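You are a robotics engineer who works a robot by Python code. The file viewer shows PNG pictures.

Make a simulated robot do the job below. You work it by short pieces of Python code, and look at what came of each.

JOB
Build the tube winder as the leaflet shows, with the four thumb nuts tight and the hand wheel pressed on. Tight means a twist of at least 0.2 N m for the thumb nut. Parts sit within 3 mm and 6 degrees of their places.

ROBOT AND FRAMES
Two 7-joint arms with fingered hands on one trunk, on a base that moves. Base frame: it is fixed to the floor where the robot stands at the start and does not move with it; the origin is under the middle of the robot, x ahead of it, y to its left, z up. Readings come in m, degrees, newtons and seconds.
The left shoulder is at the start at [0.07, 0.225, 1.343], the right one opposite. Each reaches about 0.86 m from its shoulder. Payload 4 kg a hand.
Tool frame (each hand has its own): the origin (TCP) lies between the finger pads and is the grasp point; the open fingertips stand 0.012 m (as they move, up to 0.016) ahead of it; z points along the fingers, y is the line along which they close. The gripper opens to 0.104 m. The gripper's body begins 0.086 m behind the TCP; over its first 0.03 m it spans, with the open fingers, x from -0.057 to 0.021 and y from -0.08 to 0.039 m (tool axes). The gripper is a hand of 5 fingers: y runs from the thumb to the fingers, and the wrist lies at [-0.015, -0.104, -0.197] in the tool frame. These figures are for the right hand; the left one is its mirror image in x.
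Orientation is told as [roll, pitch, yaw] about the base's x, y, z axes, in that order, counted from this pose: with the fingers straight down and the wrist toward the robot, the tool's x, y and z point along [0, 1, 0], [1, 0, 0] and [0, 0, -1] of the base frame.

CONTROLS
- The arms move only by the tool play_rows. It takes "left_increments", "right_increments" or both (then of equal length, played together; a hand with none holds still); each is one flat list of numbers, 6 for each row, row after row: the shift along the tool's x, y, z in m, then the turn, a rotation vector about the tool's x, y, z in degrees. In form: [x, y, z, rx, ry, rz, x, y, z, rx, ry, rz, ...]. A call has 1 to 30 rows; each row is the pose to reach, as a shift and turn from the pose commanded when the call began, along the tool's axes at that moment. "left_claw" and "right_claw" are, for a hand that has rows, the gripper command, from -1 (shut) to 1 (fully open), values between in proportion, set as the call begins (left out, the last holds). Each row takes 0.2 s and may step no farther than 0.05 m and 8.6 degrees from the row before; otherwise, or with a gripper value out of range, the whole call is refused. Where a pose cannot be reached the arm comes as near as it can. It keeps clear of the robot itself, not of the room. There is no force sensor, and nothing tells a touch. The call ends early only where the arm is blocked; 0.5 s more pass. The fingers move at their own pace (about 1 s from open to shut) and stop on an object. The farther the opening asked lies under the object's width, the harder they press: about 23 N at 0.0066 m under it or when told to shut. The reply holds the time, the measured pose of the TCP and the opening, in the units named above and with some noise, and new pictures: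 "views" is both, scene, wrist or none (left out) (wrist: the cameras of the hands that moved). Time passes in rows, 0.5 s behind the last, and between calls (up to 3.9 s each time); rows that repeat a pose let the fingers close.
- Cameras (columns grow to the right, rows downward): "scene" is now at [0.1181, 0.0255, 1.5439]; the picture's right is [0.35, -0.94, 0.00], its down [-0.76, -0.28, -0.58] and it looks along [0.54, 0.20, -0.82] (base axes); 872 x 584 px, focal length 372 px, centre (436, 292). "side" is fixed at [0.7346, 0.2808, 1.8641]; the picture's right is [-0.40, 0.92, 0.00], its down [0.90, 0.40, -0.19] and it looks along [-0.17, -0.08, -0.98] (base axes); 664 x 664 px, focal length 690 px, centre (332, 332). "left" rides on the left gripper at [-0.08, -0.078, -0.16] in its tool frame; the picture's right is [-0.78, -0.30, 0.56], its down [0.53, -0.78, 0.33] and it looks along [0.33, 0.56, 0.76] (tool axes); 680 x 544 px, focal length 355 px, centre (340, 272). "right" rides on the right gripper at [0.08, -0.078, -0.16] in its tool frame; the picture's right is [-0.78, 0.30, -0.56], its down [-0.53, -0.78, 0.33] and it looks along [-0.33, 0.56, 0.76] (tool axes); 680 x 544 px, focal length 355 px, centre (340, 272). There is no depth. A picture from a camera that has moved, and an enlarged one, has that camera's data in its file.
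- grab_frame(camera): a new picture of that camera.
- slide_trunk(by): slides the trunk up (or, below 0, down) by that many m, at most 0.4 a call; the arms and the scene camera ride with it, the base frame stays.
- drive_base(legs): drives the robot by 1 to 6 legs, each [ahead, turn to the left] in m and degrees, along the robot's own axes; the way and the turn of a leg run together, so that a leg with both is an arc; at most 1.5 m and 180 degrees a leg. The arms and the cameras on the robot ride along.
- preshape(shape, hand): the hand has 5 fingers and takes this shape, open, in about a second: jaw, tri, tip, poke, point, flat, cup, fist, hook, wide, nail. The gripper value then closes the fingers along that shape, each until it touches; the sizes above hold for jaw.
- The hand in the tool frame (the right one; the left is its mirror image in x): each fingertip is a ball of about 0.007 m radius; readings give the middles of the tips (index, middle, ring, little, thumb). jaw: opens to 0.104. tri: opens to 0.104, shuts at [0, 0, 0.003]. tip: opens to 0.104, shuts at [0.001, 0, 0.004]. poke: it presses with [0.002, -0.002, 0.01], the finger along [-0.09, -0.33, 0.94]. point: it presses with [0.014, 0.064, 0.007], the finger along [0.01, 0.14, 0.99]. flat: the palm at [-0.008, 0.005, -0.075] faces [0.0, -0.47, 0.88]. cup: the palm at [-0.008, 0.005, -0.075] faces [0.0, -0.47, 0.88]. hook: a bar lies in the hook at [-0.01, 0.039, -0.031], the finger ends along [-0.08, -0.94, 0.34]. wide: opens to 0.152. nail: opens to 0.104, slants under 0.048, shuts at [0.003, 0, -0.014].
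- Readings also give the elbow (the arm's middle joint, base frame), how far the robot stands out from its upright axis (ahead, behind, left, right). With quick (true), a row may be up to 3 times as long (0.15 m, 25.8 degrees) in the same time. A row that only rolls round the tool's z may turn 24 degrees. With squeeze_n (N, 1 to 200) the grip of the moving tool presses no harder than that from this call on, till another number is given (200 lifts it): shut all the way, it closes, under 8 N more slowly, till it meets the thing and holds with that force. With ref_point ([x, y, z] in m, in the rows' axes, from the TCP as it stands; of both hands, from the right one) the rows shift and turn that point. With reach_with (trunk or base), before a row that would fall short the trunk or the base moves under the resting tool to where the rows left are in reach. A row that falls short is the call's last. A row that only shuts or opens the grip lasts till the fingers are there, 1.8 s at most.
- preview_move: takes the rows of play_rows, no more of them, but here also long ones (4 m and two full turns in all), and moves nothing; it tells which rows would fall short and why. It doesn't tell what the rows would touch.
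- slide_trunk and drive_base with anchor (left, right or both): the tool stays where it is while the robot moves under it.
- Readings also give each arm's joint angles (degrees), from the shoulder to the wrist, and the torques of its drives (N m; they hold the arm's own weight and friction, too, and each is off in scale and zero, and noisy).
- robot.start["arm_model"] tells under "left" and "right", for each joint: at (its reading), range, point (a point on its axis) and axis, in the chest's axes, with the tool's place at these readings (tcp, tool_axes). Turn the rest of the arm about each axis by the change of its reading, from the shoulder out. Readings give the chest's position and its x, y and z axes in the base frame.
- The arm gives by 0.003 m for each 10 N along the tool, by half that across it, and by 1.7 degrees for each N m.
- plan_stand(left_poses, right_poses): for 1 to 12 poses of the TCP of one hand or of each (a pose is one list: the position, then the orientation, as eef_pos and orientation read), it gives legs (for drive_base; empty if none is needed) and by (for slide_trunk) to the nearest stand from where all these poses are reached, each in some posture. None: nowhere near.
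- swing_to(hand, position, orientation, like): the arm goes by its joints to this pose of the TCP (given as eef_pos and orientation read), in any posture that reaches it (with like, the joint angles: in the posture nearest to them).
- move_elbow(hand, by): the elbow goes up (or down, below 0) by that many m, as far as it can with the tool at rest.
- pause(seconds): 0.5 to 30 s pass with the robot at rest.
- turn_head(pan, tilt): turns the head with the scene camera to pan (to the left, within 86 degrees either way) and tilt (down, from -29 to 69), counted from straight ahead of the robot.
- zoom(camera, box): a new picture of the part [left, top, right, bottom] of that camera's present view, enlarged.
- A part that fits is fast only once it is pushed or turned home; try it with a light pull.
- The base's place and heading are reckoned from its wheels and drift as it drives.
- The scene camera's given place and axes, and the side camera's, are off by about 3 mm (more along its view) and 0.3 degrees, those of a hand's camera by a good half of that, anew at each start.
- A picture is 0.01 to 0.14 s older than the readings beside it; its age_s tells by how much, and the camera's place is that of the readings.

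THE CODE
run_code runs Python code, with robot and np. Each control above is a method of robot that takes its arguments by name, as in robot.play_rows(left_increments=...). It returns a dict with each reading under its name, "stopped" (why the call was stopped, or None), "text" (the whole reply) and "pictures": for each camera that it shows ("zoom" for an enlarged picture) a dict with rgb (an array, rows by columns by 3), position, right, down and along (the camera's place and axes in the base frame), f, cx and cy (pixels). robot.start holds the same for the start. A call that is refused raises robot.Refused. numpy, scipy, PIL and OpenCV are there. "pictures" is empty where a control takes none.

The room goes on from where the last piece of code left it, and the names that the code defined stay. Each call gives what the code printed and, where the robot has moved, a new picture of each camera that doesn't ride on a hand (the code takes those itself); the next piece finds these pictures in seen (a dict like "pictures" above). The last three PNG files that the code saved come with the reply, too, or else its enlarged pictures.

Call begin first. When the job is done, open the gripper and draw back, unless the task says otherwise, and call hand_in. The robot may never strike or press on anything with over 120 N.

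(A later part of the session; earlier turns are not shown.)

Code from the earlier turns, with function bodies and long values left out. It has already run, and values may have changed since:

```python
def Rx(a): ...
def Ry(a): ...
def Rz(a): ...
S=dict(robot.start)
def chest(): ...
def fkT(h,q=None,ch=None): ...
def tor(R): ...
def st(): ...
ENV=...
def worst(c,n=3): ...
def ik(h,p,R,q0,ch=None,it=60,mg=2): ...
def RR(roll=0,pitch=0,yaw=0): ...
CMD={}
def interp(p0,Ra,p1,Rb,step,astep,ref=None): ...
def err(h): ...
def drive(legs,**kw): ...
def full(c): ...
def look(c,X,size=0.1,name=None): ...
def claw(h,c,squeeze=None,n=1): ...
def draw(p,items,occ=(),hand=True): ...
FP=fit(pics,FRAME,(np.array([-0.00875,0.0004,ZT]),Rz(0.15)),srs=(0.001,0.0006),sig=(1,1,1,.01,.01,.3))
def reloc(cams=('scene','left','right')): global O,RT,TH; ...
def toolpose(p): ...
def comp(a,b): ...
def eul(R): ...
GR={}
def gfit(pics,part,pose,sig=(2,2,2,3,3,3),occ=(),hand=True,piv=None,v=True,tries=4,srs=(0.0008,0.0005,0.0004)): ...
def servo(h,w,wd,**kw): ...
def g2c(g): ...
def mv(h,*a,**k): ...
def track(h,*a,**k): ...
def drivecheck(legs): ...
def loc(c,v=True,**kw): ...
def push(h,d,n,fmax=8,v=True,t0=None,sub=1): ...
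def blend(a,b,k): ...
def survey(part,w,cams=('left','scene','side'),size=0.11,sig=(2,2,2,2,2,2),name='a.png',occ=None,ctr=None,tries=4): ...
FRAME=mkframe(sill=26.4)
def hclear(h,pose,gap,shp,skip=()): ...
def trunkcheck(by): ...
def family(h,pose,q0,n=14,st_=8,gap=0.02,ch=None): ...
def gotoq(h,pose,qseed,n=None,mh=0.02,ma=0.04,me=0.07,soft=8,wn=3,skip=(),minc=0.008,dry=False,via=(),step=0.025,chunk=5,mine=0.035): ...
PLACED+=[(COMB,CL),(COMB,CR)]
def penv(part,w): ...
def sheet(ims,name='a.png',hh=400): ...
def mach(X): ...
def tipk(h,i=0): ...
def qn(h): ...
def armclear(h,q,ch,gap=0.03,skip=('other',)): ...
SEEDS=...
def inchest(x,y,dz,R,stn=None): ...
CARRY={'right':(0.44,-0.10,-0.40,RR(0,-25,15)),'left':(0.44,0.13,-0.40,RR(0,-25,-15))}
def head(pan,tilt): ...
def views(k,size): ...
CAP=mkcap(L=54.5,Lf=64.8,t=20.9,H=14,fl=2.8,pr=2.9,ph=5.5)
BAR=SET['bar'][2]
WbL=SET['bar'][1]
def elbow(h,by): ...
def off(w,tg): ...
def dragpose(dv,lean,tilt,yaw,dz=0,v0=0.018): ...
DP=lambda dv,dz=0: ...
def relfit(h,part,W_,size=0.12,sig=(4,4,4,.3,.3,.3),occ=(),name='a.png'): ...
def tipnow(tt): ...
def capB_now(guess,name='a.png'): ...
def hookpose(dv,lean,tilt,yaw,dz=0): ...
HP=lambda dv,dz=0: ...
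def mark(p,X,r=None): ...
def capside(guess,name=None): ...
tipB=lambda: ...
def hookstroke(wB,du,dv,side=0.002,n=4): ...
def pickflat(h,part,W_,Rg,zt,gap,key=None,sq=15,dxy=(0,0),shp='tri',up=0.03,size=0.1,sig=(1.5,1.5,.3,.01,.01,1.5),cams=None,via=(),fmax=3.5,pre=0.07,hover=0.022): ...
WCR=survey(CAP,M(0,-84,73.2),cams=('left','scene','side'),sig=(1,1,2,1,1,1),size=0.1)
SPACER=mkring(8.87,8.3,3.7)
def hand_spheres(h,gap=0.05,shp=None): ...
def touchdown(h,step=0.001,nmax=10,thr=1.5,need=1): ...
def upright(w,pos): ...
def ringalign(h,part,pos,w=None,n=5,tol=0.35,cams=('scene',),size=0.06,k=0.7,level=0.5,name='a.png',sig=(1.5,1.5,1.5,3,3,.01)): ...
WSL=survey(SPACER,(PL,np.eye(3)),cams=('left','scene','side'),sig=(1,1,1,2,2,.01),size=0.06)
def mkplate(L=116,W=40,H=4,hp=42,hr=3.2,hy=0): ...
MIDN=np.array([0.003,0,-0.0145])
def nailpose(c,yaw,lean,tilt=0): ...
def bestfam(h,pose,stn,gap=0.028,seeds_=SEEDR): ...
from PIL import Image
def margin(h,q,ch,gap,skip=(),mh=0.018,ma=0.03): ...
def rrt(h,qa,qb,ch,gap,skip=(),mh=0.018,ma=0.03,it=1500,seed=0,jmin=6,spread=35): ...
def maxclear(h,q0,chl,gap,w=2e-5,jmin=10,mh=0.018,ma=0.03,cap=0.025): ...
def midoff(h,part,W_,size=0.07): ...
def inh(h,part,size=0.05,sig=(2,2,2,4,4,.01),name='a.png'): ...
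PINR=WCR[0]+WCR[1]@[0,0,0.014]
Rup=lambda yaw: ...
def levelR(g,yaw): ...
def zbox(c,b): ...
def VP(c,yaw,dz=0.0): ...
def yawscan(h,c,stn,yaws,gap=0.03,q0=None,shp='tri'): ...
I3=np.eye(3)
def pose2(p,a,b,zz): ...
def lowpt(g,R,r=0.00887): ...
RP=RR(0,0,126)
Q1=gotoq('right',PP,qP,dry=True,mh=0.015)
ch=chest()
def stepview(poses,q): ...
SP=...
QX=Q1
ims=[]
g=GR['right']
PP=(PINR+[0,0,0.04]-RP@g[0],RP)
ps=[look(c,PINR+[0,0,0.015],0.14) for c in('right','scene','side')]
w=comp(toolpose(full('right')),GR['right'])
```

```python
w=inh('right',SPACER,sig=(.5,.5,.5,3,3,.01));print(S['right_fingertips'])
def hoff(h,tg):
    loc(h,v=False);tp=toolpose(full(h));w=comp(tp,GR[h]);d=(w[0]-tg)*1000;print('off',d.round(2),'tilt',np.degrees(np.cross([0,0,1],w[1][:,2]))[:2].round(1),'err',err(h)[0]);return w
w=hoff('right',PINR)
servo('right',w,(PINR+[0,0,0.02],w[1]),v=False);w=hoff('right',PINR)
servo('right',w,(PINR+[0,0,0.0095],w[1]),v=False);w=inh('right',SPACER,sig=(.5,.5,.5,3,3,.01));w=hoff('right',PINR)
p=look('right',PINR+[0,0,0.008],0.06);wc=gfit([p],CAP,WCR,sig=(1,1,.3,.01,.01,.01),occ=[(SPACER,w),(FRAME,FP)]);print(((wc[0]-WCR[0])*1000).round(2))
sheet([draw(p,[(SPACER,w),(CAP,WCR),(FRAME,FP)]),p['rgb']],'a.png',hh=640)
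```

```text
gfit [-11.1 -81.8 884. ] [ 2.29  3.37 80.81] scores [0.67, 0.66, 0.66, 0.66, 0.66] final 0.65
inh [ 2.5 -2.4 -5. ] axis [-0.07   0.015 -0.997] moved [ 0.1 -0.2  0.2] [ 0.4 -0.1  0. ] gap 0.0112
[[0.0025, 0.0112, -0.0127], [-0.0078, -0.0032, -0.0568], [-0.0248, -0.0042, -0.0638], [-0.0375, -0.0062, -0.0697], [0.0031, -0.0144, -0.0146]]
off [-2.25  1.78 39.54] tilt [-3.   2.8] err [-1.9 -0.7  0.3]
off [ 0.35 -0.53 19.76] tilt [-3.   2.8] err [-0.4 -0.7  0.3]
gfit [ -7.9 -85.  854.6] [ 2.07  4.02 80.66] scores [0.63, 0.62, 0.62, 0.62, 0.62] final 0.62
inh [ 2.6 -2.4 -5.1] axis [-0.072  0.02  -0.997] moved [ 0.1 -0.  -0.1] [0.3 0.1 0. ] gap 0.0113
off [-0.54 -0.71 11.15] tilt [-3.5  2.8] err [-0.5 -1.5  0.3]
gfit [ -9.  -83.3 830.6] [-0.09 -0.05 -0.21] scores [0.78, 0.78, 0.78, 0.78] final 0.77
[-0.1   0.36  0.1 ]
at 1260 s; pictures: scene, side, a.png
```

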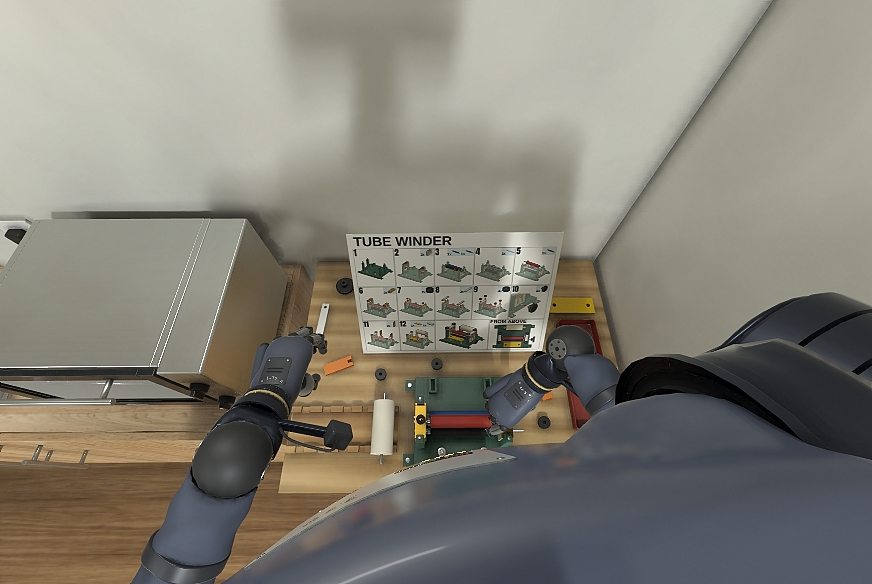

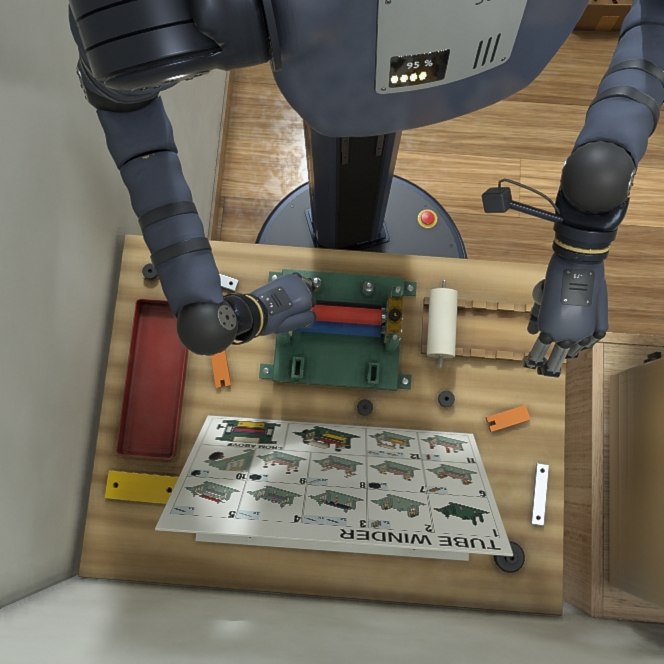

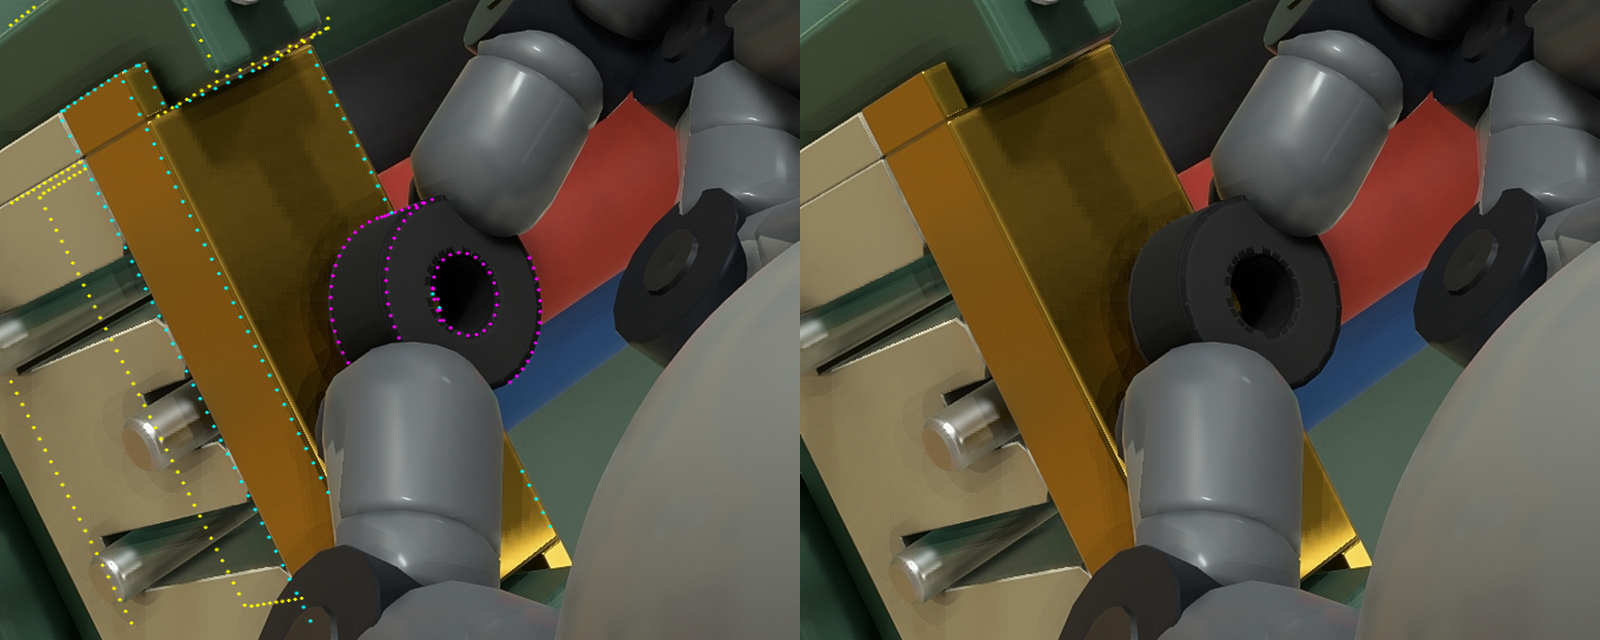

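```python
TG=PINR+[-0.00005,0.0002,0]
servo('right',w,(TG+[0,0,0.0085],blend(w,upright(w,TG),0.7)[1]),v=False);w=hoff('right',TG)
for i in range(3):
    d=w[0]-TG
    if np.abs(d[:2]).max()<0.00045:break
    mv('right',d=[-0.7*d[0],-0.7*d[1],0.008-d[2]],free=False,check=False,v=False);w=hoff('right',TG)
ok=push('right',[0,0,-(w[0][2]-TG[2]-0.003)],3,fmax=4);w=inh('right',SPACER,sig=(.5,.5,.5,3,3,.01));w=hoff('right',TG)
```

```text
off [0.12 0.99 6.91] tilt [-0.7  0.7] err [-0.7 -1.8  0.5]
off [0.29 1.03 7.93] tilt [-0.6  0.7] err [ 0.6  0.5 -0.5]
off [ 0.33 -0.03  7.87] tilt [-0.7  0.7] err [ 0.8  0.  -0.2]
1.6 [-0.0, 0.0, 0.0] [1.8, -0.1, -0.0]
3.2 [0.2, 0.2, 0.0] [1.1, -1.7, -0.0]
4.9 [0.0, 0.2, 0.3] [0.9, -0.8, 0.2]
gfit [ -7.8 -85.7 848.1] [ 0.17  2.59 80.63] scores [0.57, 0.57, 0.57, 0.57, 0.56] final 0.57
inh [ 2.4 -2.4 -5.2] axis [-0.087  0.046 -0.995] moved [-0.2 -0.  -0. ] [ 1.5  0.9 -0.1] gap 0.012
off [ 0.47 -0.15  3.45] tilt [-2.4  0.5] err [ 0.9 -0.8  0.2]
at 1266 s; pictures: scene, side, a.png
```

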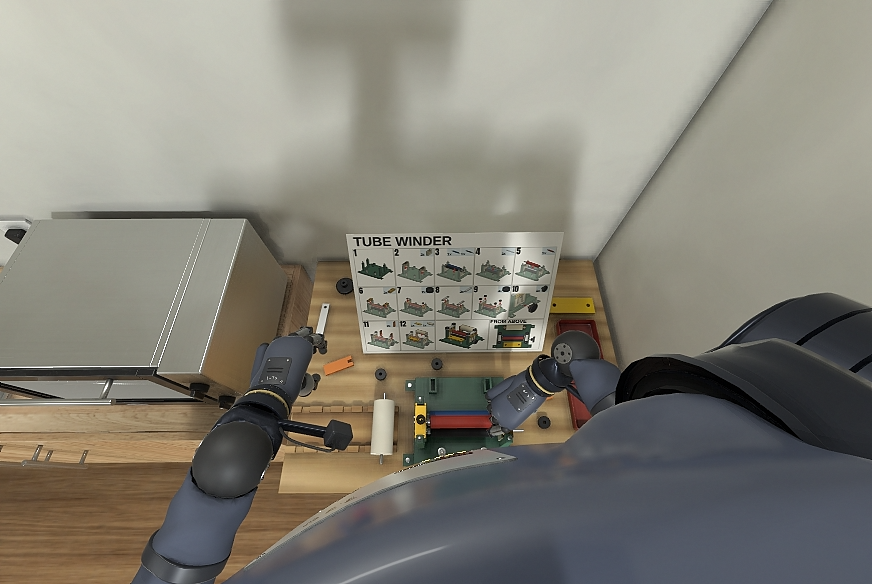

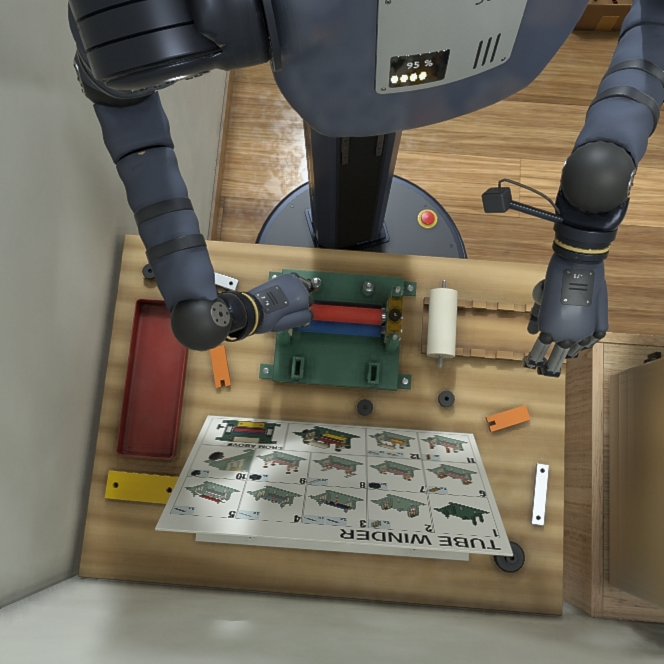

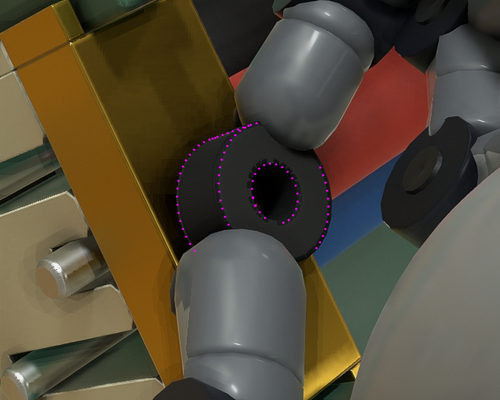

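```python
ok=push('right',[-0.0003,0,-0.0042],3,fmax=4);w=inh('right',SPACER,sig=(.5,.5,.5,3,3,.01));w=hoff('right',TG)
p=look('right',PINR+[0,0,0.005],0.04);Image.fromarray(p['rgb']).save('b.png')
```

```text
1.4 [-0.0, 0.0, 0.0] [-0.0, -0.5, -0.8]
2.8 [0.1, -0.0, 0.2] [0.4, 0.1, -1.0]
4.2 [0.2, 0.1, 2.3] [0.5, 0.3, 0.0]
gfit [ -6.3 -84.2 844.6] [ 1.97  2.1  80.82] scores [0.6, 0.59, 0.59, 0.59, 0.59] final 0.58
inh [ 2.3 -2.5 -5.2] axis [-0.106  0.017 -0.994] moved [-0. -0. -0.] [-1.6  1.1  0.1] gap 0.0121
off [ 0.43 -0.11  0.24] tilt [-1.6  2.4] err [0.5 0.3 0. ]
at 1271 s; pictures: scene, side, a.png, b.png
```

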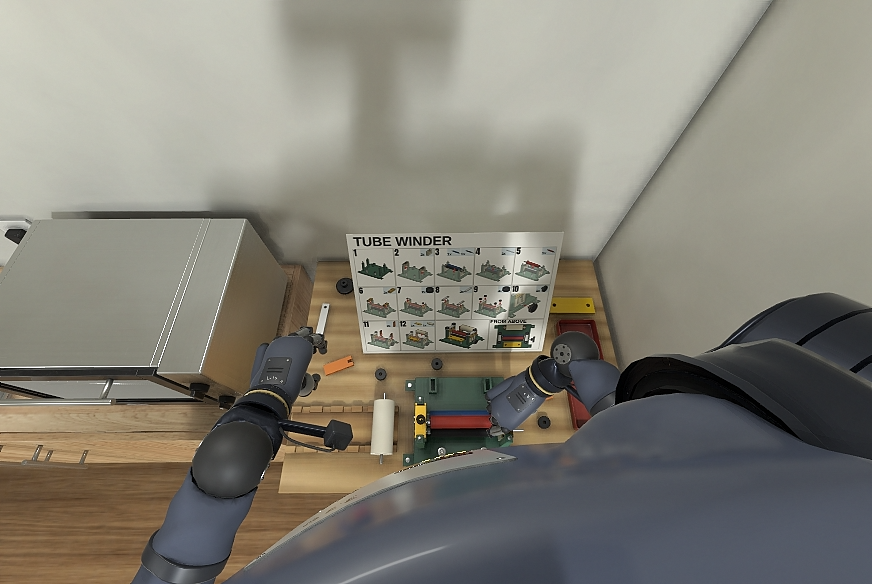

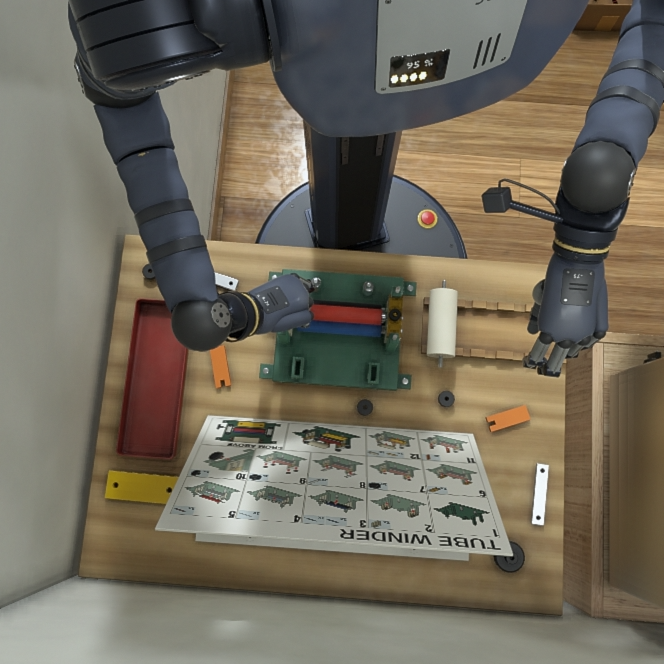

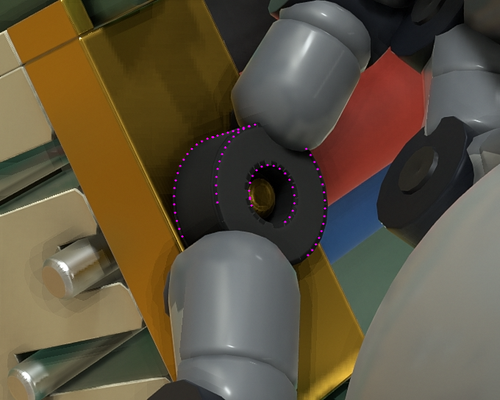

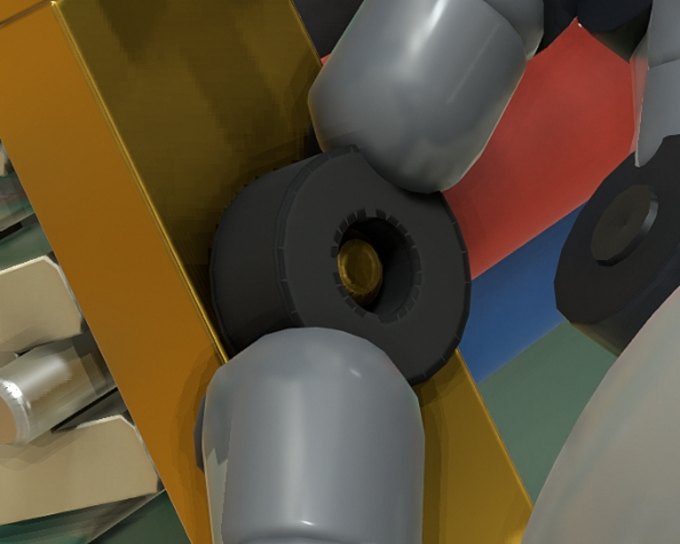

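```python
claw('right',g2c(0.025),n=3);print(S['right_finger_gap'])
mv('right',d=[0,0,0.045],step=0.008,free=False,check=False)
WSR=survey(SPACER,(PINR,I3),cams=('right',),size=0.06,sig=(1,1,1,2,2,.01));print(mach(WSR[0]),mach(WSL[0]))
PLACED.append((SPACER,WSR));ENV['spR']=penv(SPACER,WSR);print(len(PLACED),armclear('right',qn('right'),chest()))
```

```text
0.0255
right [-0.0064 -0.082   0.8842] [ -3.1  -0.8 126. ] err [-0.9 -0.8 -0.1] [-0.   -0.06 -0.11] gap 0.0243 q [ -34   15    3  118   52  -90 -104] [(0.02, 'postR', 'hand26'), (0.027, 'rwall', 'up6')]
gfit [ -8.4 -84.2 844.8] [-2.24  0.72 -0.01] scores [0.76, 0.75, 0.74, 0.73] final 0.75
[ -0.2 -84.7  86.7] [-0.5 82.8 87.6]
10 (0.027, 'rwall', 'up6')
at 1276 s; pictures: scene, side, a.png
```

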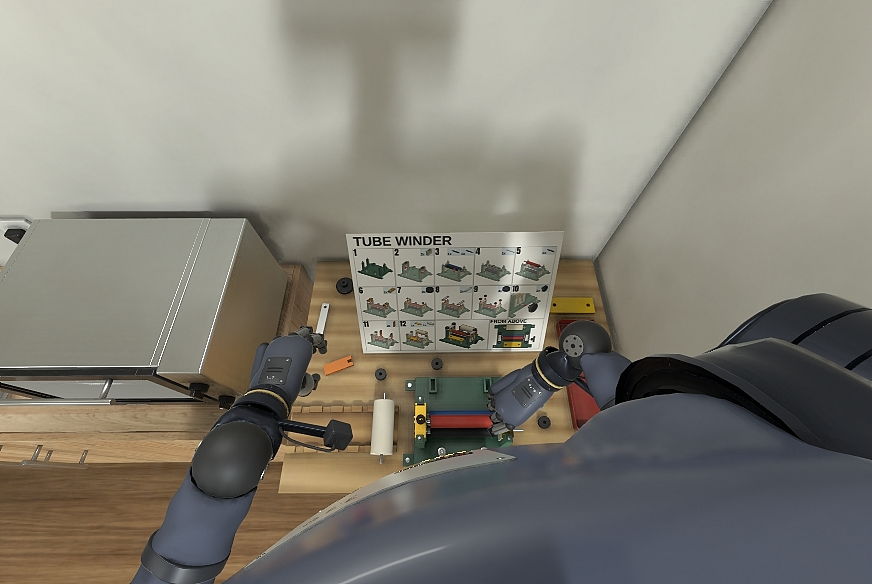

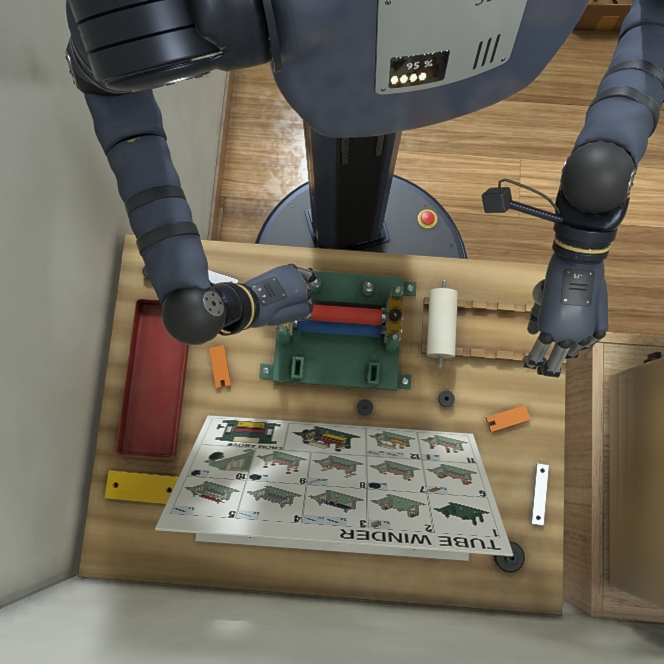

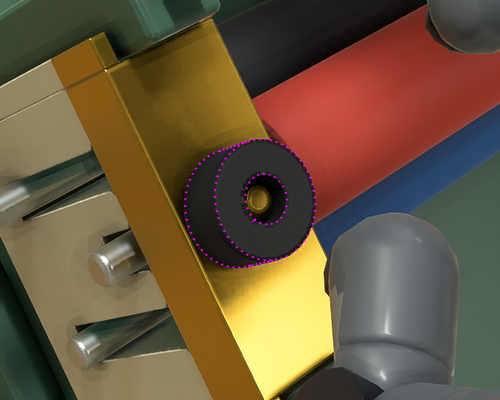

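```python
print(qn('right').round(),QX[19].round())
mv('right',*fkT('right',QX[19],chest())[:2],step=0.02)
track('right',QX[19:0:-1],chunk=6,v=False,mine=0.03);st()
pC=inchest(*CARRY['right']);gotoq('right',pC,[-20,9,-14,124,0,-40,6]);st()
print(armclear('right',qn('right'),chest()),drivecheck([[0,-27.9]]))
```

```text
[ -34.   15.    3.  118.   52.  -90. -104.] [-21.  12.  -2. 116.  42. -92. -97.]
right [ 0.0728 -0.0466  0.8937] [ -5.5   6.7 122.8] err [ 0.3  0.6 -1. ] [-0.11  0.32  0.12] gap 0.0243 q [-20  13  -2 115  42 -92 -96] [(0.053, 'postR', 'hand26'), (0.064, 'rwall', 'up6')]
t 1295.8 chest [-0.2434  0.0332  1.4085] head 19.86 stopped None
left [0.0508 0.2484 1.0165] [  0.  -14.9  -0. ] gap 0.0303 tri q [-20.0, 27.6, -31.5, 136.5, -9.9, -56.6, 26.5] elb [-0.382  0.372  1.124]
right [ 0.2362 -0.0141  0.9883] [-34.2 -14.2  42.6] gap 0.0245 nail q [-19.3, 13.2, -19.5, 122.4, -31.6, -50.0, 4.5] elb [-0.16  -0.249  1.096]
planq right n 8 cost 192 ik 0.0 [(0.039, 'leaf', 'hand26'), (0.043, 'gus', 'hand26')] qend [-19   7 -17 123  -4 -41   5] want [-19   6 -17 123  -4 -41   5]
t 1300.0 chest [-0.2433  0.0341  1.4073] head 19.86 stopped None
left [0.051  0.2483 1.0166] [  0.  -14.9  -0. ] gap 0.0303 tri q [-20.0, 27.6, -31.5, 136.6, -9.8, -56.8, 26.5] elb [-0.382  0.372  1.124]
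right [0.2049 0.089  1.0073] [ -0.2 -24.7  35.1] gap 0.0245 nail q [-17.3, 11.1, -20.1, 123.4, -7.1, -42.3, 12.3] elb [-0.158 -0.235  1.092]
ends [-0.2433  0.0341  1.4073] -8.0 {'left': (0.129, 'leaf', 'hand31'), 'right': (0.065, 'leaf', 'hand36')}
(0.028, 'torso', 'fore3') 0.065
at 1300 s; pictures: scene, side
```

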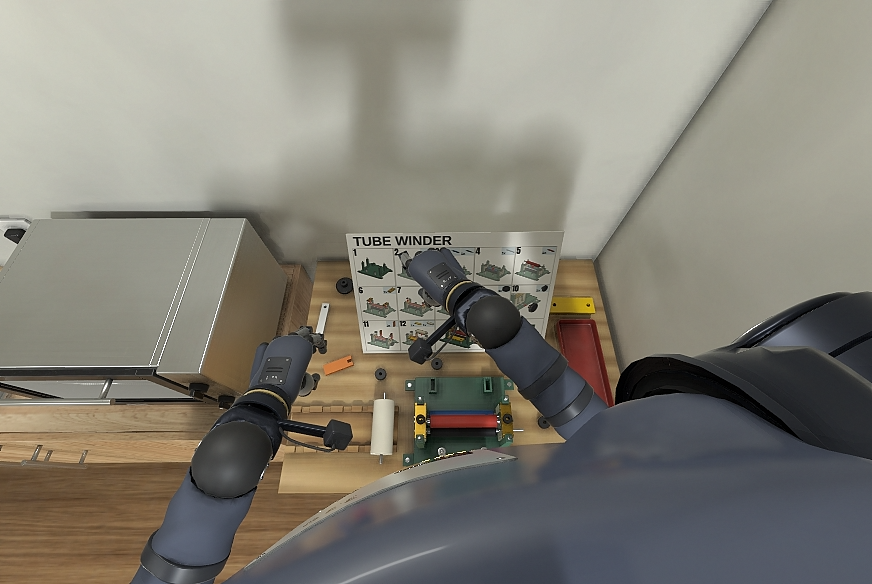

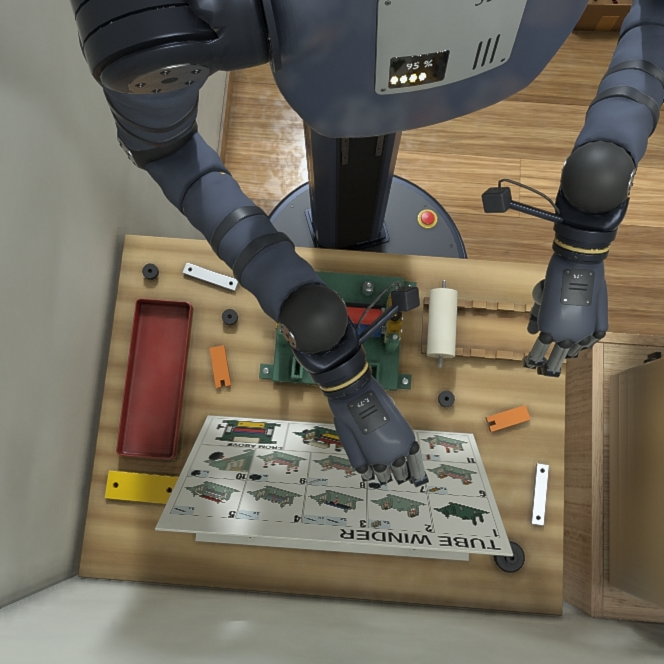

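```python
WbL=survey(BAR,WbL,cams=('scene','side'),size=0.13,sig=(3,3,.3,.01,.01,3));print(eul(WbL[1]))
MIDL=np.array([-0.003,0,-0.0145])
def npose(h,c,yaw,lean=0,tilt=0,dz=0.0087):
    R=Rz(yaw-90)@Rx(tilt)@Ry(-lean)@RR(0,0,90);return np.array(c)+[0,0,dz]-R@(MIDN if h=='right' else MIDL),R
yb=np.degrees(np.arctan2(WbL[1][1,0],WbL[1][0,0]));print('bar yaw',yb)
fb=ENV.pop('barL')
for stn in ((-0.243,0.034,1.35,-8),(-0.243,0.034,1.41,-8),(-0.243,0.034,1.35,19.9)):
  for yaw in (yb+90,yb-90):
    for lean in (-30,-15,0,15,30):
      pose=npose('left',WbL[0],yaw,lean);hc=worst(hclear('left',pose,0.028,'nail',('table','other')),1)
      print(stn[2:],round(yaw),lean,hc,bestfam('left',pose,stn,seeds_=SEEDS) if hc[0][0]>-0.005 else '')
ENV['barL']=fb
```

```text
gfit [237.3 332.4 758.3] [-0.   -0.   -3.47] scores [0.66, 0.66, 0.66, 0.66] final 0.63
[-0.   -0.   -3.47]
bar yaw -3.4720349855704313
(1.35, -8) 87 -30 [(0.004, 'leaf', 0)] (-19, [29, 13, -25, 42, -7, -101, 95], (-0.033, 'leaf', 'fore5'))
(1.35, -8) 87 -15 [(-0.0385, 'leaf', 0)] 
(1.35, -8) 87 0 [(-0.0038, 'leaf', 1)] (16, [8, 17, -19, 74, -16, -90, 112], (0.001, 'leaf', 'fore6'))
(1.35, -8) 87 15 [(-0.0006, 'leaf', 3)] (51, [4, 26, -31, 80, -13, -82, 133], (0.036, 'leaf', 'fore6'))
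(1.35, -8) 87 30 [(0.0105, 'leaf', 3)] (65, [0, 28, -34, 82, -24, -73, 150], (0.061, 'leaf', 'fore6'))
(1.35, -8) -93 -30 [(-0.0428, 'oven', 0)] 
(1.35, -8) -93 -15 [(-0.0401, 'oven', 0)] 
(1.35, -8) -93 0 [(-0.0372, 'oven', 0)] 
(1.35, -8) -93 15 [(-0.0343, 'oven', 0)] 
(1.35, -8) -93 30 [(-0.0318, 'oven', 0)] 
(1.41, -8) 87 -30 [(0.004, 'leaf', 0)] None
(1.41, -8) 87 -15 [(-0.0385, 'leaf', 0)] 
(1.41, -8) 87 0 [(-0.0038, 'leaf', 1)] (16, [12, 13, -19, 57, -19, -78, 116], (0.001, 'leaf', 'fore6'))
(1.41, -8) 87 15 [(-0.0006, 'leaf', 3)] (51, [8, 22, -35, 64, -15, -72, 138], (0.036, 'leaf', 'fore6'))
(1.41, -8) 87 30 [(0.0105, 'leaf', 3)] (65, [4, 23, -38, 65, -28, -64, 157], (0.06, 'torso', 'up3'))
(1.41, -8) -93 -30 [(-0.0428, 'oven', 0)] 
(1.41, -8) -93 -15 [(-0.0401, 'oven', 0)] 
(1.41, -8) -93 0 [(-0.0372, 'oven', 0)] 
(1.41, -8) -93 15 [(-0.0343, 'oven', 0)] 
(1.41, -8) -93 30 [(-0.0318, 'oven', 0)] 
(1.35, 19.9) 87 -30 [(0.004, 'leaf', 0)] None
(1.35, 19.9) 87 -15 [(-0.0385, 'leaf', 0)] 
(1.35, 19.9) 87 0 [(-0.0038, 'leaf', 1)] (16, [34, -4, -50, 39, -12, -79, 113], (0.001, 'leaf', 'fore6'))
(1.35, 19.9) 87 15 [(-0.0006, 'leaf', 3)] (39, [26, 3, -51, 54, -18, -74, 125], (0.024, 'torso', 'up3'))
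(1.35, 19.9) 87 30 [(0.0105, 'leaf', 3)] (40, [21, 6, -52, 59, -29, -65, 140], (0.025, 'torso', 'up3'))
(1.35, 19.9) -93 -30 [(-0.0428, 'oven', 0)] 
(1.35, 19.9) -93 -15 [(-0.0401, 'oven', 0)] 
(1.35, 19.9) -93 0 [(-0.0372, 'oven', 0)] 
(1.35, 19.9) -93 15 [(-0.0343, 'oven', 0)] 
(1.35, 19.9) -93 30 [(-0.0318, 'oven', 0)]
at 1300 s; pictures: a.png
```

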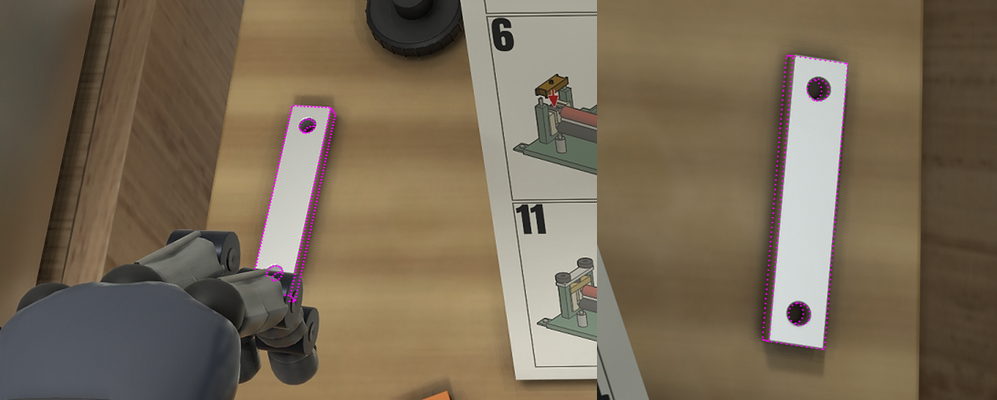

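```python
WbL=(np.array([*WbL[0][:2],0.759]),WbL[1]);fb=ENV.pop('barL')
for stn in ((-0.243,0.034,1.41,-8),(-0.243,0.034,1.41,5)):
  for o in (-0.02,-0.03):
    for lean in (0,10,20,30):
      for yaw in (yb+90,yb+82):
        pose=npose('left',WbL[0]+WbL[1]@[o,0,0],yaw,lean);hc=worst(hclear('left',pose,0.028,'nail',('table','other')),2)
        print(stn[2:],o,round(yaw),lean,hc,bestfam('left',pose,stn,seeds_=SEEDS+[[8,22,-35,64,-15,-72,138]]))
ENV['barL']=penv(BAR,WbL)
print('yellow plate from the far stand')
for zz in (1.3,1.36):
  for yaw in (0,):
    for c in ([0.274,-0.279,0.759],[0.274,-0.26,0.759]):
      pose=npose('right',c,yaw);print(zz,c,worst(hclear('right',pose,0.05,'nail',('table','other','yplate')),2),bestfam('right',pose,(-0.37,0.11,zz,5)),bestfam('right',pose,(-0.243,0.034,zz,19.9)))
```

```text
(1.41, -8) -0.02 87 0 [(0.0115, 'leaf', 1), (0.0368, 'counter', 24)] (34, [11, 21, -33, 62, -7, -81, 124], (0.019, 'leaf', 'fore6'))
(1.41, -8) -0.02 79 0 [(0.005, 'leaf', 3), (0.0374, 'counter', 24)] (46, [22, 32, -65, 65, 12, -77, 136], (0.031, 'leaf', 'fore6'))
(1.41, -8) -0.02 87 10 [(-0.0015, 'leaf', 3), (0.0367, 'counter', 24)] (58, [19, 32, -63, 67, 6, -77, 150], (0.043, 'leaf', 'fore6'))
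(1.41, -8) -0.02 79 10 [(-0.0087, 'leaf', 3), (0.0371, 'counter', 24)] (65, [18, 35, -65, 69, 4, -73, 146], (0.056, 'leaf', 'fore6'))
(1.41, -8) -0.02 87 20 [(0.0037, 'leaf', 3), (0.0364, 'counter', 24)] (65, [12, 31, -56, 69, -7, -73, 157], (0.063, 'leaf', 'fore6'))
(1.41, -8) -0.02 79 20 [(0.0099, 'leaf', 3), (0.0366, 'counter', 24)] (65, [11, 34, -59, 71, -9, -68, 154], (0.067, 'oven', 'fore2'))
(1.41, -8) -0.02 87 30 [(0.0256, 'leaf', 3), (0.0307, 'orangeL', 47)] (65, [0, 24, -36, 69, -29, -65, 157], (0.061, 'torso', 'up3'))
(1.41, -8) -0.02 79 30 [(0.0342, 'counter', 43), (0.0347, 'orangeL', 47)] (65, [-1, 27, -38, 70, -31, -59, 155], (0.069, 'torso', 'up3'))
(1.41, -8) -0.03 87 0 [(0.012, 'leaf', 3), (0.0363, 'counter', 24)] (42, [21, 31, -62, 64, 13, -81, 140], (0.027, 'leaf', 'fore6'))
(1.41, -8) -0.03 79 0 [(-0.0028, 'leaf', 3), (0.0369, 'counter', 24)] (55, [21, 33, -65, 67, 11, -78, 137], (0.04, 'leaf', 'fore6'))
(1.41, -8) -0.03 87 10 [(-0.0024, 'leaf', 3), (0.0361, 'orangeL', 45)] (65, [18, 33, -63, 69, 6, -77, 150], (0.052, 'leaf', 'fore6'))
(1.41, -8) -0.03 79 10 [(-0.007, 'leaf', 3), (0.0366, 'counter', 24)] (65, [17, 36, -65, 71, 3, -74, 147], (0.064, 'leaf', 'fore6'))
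(1.41, -8) -0.03 87 20 [(0.0099, 'leaf', 3), (0.0309, 'orangeL', 45)] (65, [11, 32, -56, 71, -8, -74, 157], (0.072, 'leaf', 'fore6'))
(1.41, -8) -0.03 79 20 [(0.0173, 'leaf', 3), (0.0354, 'orangeL', 48)] (65, [10, 35, -58, 73, -10, -69, 155], (0.066, 'oven', 'fore2'))
(1.41, -8) -0.03 87 30 [(0.0234, 'orangeL', 47), (0.0336, 'leaf', 3)] (65, [-4, 21, -29, 70, -34, -63, 154], (0.054, 'torso', 'up3'))
(1.41, -8) -0.03 79 30 [(0.0284, 'orangeL', 47), (0.0336, 'counter', 43)] (65, [-3, 27, -38, 72, -31, -60, 155], (0.07, 'torso', 'up3'))
(1.41, 5) -0.02 87 0 [(0.0115, 'leaf', 1), (0.0368, 'counter', 24)] (34, [32, 15, -70, 48, 12, -77, 132], (0.019, 'leaf', 'fore6'))
(1.41, 5) -0.02 79 0 [(0.005, 'leaf', 3), (0.0374, 'counter', 24)] (46, [31, 18, -72, 52, 10, -75, 129], (0.031, 'leaf', 'fore6'))
(1.41, 5) -0.02 87 10 [(-0.0015, 'leaf', 3), (0.0367, 'counter', 24)] (58, [28, 19, -70, 55, 4, -74, 143], (0.043, 'leaf', 'fore6'))
(1.41, 5) -0.02 79 10 [(-0.0087, 'leaf', 3), (0.0371, 'counter', 24)] (65, [28, 22, -73, 59, 2, -71, 139], (0.056, 'leaf', 'fore6'))
(1.41, 5) -0.02 87 20 [(0.0037, 'leaf', 3), (0.0364, 'counter', 24)] (65, [25, 21, -71, 59, -5, -70, 154], (0.063, 'leaf', 'fore6'))
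(1.41, 5) -0.02 79 20 [(0.0099, 'leaf', 3), (0.0366, 'counter', 24)] (65, [25, 24, -74, 62, -6, -66, 151], (0.072, 'torso', 'up3'))
(1.41, 5) -0.02 87 30 [(0.0256, 'leaf', 3), (0.0307, 'orangeL', 47)] (64, [16, 19, -57, 59, -24, -65, 158], (0.053, 'torso', 'up3'))
(1.41, 5) -0.02 79 30 [(0.0342, 'counter', 43), (0.0347, 'orangeL', 47)] (65, [15, 23, -59, 62, -25, -59, 156], (0.061, 'torso', 'up3'))
(1.41, 5) -0.03 87 0 [(0.012, 'leaf', 3), (0.0363, 'counter', 24)] (42, [31, 17, -70, 51, 11, -78, 133], (0.027, 'leaf', 'fore6'))
(1.41, 5) -0.03 79 0 [(-0.0028, 'leaf', 3), (0.0369, 'counter', 24)] (55, [30, 20, -72, 55, 9, -76, 130], (0.04, 'leaf', 'fore6'))
(1.41, 5) -0.03 87 10 [(-0.0024, 'leaf', 3), (0.0361, 'orangeL', 45)] (65, [27, 20, -70, 58, 3, -75, 143], (0.052, 'leaf', 'fore6'))
(1.41, 5) -0.03 79 10 [(-0.007, 'leaf', 3), (0.0366, 'counter', 24)] (65, [27, 23, -72, 61, 2, -71, 140], (0.064, 'leaf', 'fore6'))
(1.41, 5) -0.03 87 20 [(0.0099, 'leaf', 3), (0.0309, 'orangeL', 45)] (65, [24, 22, -71, 61, -5, -71, 154], (0.066, 'torso', 'up3'))
(1.41, 5) -0.03 79 20 [(0.0173, 'leaf', 3), (0.0354, 'orangeL', 48)] (65, [24, 25, -73, 64, -7, -67, 151], (0.073, 'oven', 'fore2'))
(1.41, 5) -0.03 87 30 [(0.0234, 'orangeL', 47), (0.0336, 'leaf', 3)] (63, [14, 20, -58, 61, -24, -66, 159], (0.055, 'torso', 'up3'))
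(1.41, 5) -0.03 79 30 [(0.0284, 'orangeL', 47), (0.0336, 'counter', 43)] (65, [14, 23, -59, 64, -26, -60, 156], (0.063, 'torso', 'up3'))
yellow plate from the far stand
1.3 [0.274, -0.279, 0.759] [(-0.0178, 'tray', 20), (0.028, 'leaf', 3)] (58, [27, 16, 19, 48, 22, -45, -28], (0.043, 'rwall', 'fore6')) (58, [-16, 15, 26, 94, 24, -49, -6], (0.043, 'rwall', 'fore6'))
1.3 [0.274, -0.26, 0.759] [(-0.0178, 'tray', 20), (0.0278, 'leaf', 3)] (65, [26, 14, 19, 51, 19, -46, -26], (0.062, 'rwall', 'fore6')) (61, [-17, 16, 22, 96, 21, -48, 0], (0.046, 'rwall', 'up6'))
1.36 [0.274, -0.279, 0.759] [(-0.0178, 'tray', 20), (0.028, 'leaf', 3)] (58, [39, 28, -43, 20, 79, -20, -29], (0.043, 'rwall', 'fore6')) (58, [-14, 15, 23, 81, 25, -38, -8], (0.043, 'rwall', 'fore6'))
1.36 [0.274, -0.26, 0.759] [(-0.0178, 'tray', 20), (0.0278, 'leaf', 3)] (65, [33, 16, 16, 27, 28, -30, -36], (0.062, 'rwall', 'fore6')) (64, [-14, 16, 19, 83, 21, -38, -2], (0.049, 'torso', 'up3'))
at 1300 s; pictures: none, as the robot has not moved
```

```python
fb=ENV.pop('barL');stn=(-0.243,0.034,1.38,-8)
def dragP(c,yaw):return np.array([c[0],c[1],0.759+0.0065+0.0062+0.003]),RR(0,0,yaw)
print('start',worst(hclear('left',dragP(WbL[0],yb),0.058,'tip',('table','other')),2),bestfam('left',dragP(WbL[0],yb),stn,0.058,seeds_=SEEDS))
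for c in ((0.20,0.30),(0.205,0.285),(0.19,0.29)):
  for a in (-55,-45,45,55):
    pd=dragP(c,a);pp=npose('left',[*c,0.759],a+90 if a<0 else a-90)
    print(c,a,'drag',worst(hclear('left',pd,0.058,'tip',('table','other')),1),bestfam('left',pd,stn,0.058,seeds_=SEEDS)[1:],'| pinch',worst(hclear('left',pp,0.028,'nail',('table','other')),1),bestfam('left',pp,stn,seeds_=SEEDS)[1:])
ENV['barL']=fb
```

```text
start [(0.0426, 'wheel', 27), (0.0443, 'oven', 0)] (56, [-10, 18, 4, 83, 21, -38, -3], (0.041, 'oven', 'fore4'))
(0.2, 0.3) -55 drag [(0.0042, 'oven', 0)] ([-6, 20, 8, 77, 58, -60, -74], (0.006, 'oven', 'fore6')) | pinch [(0.0203, 'orangeL', 17)] ([4, 39, -50, 86, -10, -62, 103], (0.053, 'oven', 'fore2'))
(0.2, 0.3) -45 drag [(0.0139, 'oven', 0)] ([-8, 13, 16, 81, 50, -59, -68], (0.016, 'oven', 'fore6')) | pinch [(0.0165, 'leaf', 3)] ([4, 36, -47, 85, -10, -69, 107], (0.058, 'oven', 'fore2'))
(0.2, 0.3) 45 drag [(0.0255, 'leaf', 3)] ([4, 37, -46, 89, -9, -72, 105], (0.061, 'oven', 'fore2')) | pinch [(0.0117, 'oven', 0)] ([-7, 21, 5, 75, 58, -49, -66], (0.013, 'oven', 'fore5'))
(0.2, 0.3) 55 drag [(0.0074, 'leaf', 3)] ([4, 34, -43, 88, -8, -78, 109], (0.067, 'oven', 'fore2')) | pinch [(0.0236, 'oven', 0)] ([-9, 15, 11, 78, 49, -48, -58], (0.025, 'oven', 'fore6'))
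(0.205, 0.285) -55 drag [(0.0192, 'oven', 0)] ([-5, 19, 7, 78, 57, -59, -73], (0.021, 'oven', 'fore5')) | pinch [(0.0196, 'orangeL', 17)] ([6, 38, -51, 85, -10, -64, 102], (0.056, 'oven', 'fore2'))
(0.205, 0.285) -45 drag [(0.0264, 'leaf', 11)] ([-8, 17, 9, 81, 52, -54, -63], (0.03, 'oven', 'fore5')) | pinch [(0.0124, 'leaf', 3)] ([5, 34, -48, 84, -10, -70, 107], (0.063, 'oven', 'fore2'))
(0.205, 0.285) 45 drag [(0.0205, 'leaf', 17)] ([5, 35, -46, 89, -9, -73, 105], (0.066, 'oven', 'fore2')) | pinch [(0.0267, 'oven', 0)] ([-6, 17, 8, 75, 54, -52, -67], (0.028, 'oven', 'fore6'))
(0.205, 0.285) 55 drag [(0.0033, 'leaf', 3)] ([6, 32, -44, 86, -9, -79, 109], (0.072, 'oven', 'fore1')) | pinch [(0.0322, 'leaf', 11)] ([-9, 14, 10, 78, 47, -47, -56], (0.04, 'oven', 'fore6'))
(0.19, 0.29) -55 drag [(0.0142, 'oven', 0)] ([-8, 19, 8, 80, 57, -59, -73], (0.016, 'oven', 'fore6')) | pinch [(0.0103, 'orangeL', 17)] ([3, 39, -51, 87, -11, -64, 104], (0.057, 'oven', 'fore2'))
(0.19, 0.29) -45 drag [(0.0239, 'oven', 0)] ([-10, 12, 15, 83, 49, -58, -67], (0.026, 'oven', 'fore6')) | pinch [(0.0117, 'orangeL', 17)] ([3, 35, -47, 86, -11, -70, 108], (0.063, 'oven', 'fore2'))
(0.19, 0.29) 45 drag [(0.0147, 'orangeL', 19)] ([3, 37, -46, 91, -10, -74, 106], (0.066, 'oven', 'fore2')) | pinch [(0.0217, 'oven', 0)] ([-9, 17, 9, 77, 54, -52, -67], (0.023, 'oven', 'fore6'))
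(0.19, 0.29) 55 drag [(0.0162, 'leaf', 3)] ([3, 33, -44, 89, -10, -80, 110], (0.072, 'oven', 'fore2')) | pinch [(0.0268, 'orangeL', 17)] ([-11, 14, 10, 80, 48, -47, -57], (0.035, 'oven', 'fore6'))
at 1300 s; pictures: none, as the robot has not moved
```

```python
drive([[0,-27.9]]);head(0,62);reloc(('scene',));st()
print(trunkcheck(-0.03))
```

```text
t 1304.0 chest [-0.2433  0.0344  1.4073] head -8.05 stopped None
left [0.117  0.0841 1.0166] [  0.1 -14.8 -27.8] gap 0.0303 tri q [-20.0, 27.6, -31.4, 136.7, -9.7, -56.9, 26.4] elb [-0.21   0.401  1.124]
right [ 0.1781 -0.1288  1.0076] [ -0.1 -24.8   7.1] gap 0.0245 nail q [-17.2, 11.3, -20.1, 123.3, -6.8, -42.3, 12.3] elb [-0.292 -0.244  1.09 ]
drive stopped: None
scene 85 dp [0.4 0.3 0.1] dr [-0.    0.04  0.04] 0.04
reloc yaw 0.036 t [0.4 0.4 0. ]
t 1305.2 chest [-0.243   0.0346  1.4073] head -8.01 stopped None
left [0.1173 0.0846 1.0166] [  0.1 -14.8 -27.8] gap 0.0303 tri q [-20.0, 27.6, -31.4, 136.7, -9.7, -56.9, 26.4] elb [-0.21   0.401  1.124]
right [ 0.1786 -0.1283  1.0076] [ -0.1 -24.8   7.1] gap 0.0245 nail q [-17.2, 11.3, -20.1, 123.3, -6.8, -42.3, 12.3] elb [-0.292 -0.244  1.09 ]
(0.073, 'rwall', 'up6')
at 1305 s; pictures: scene, side, 4124_zoom.png, 4125_zoom.png, 4126_zoom.png
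```

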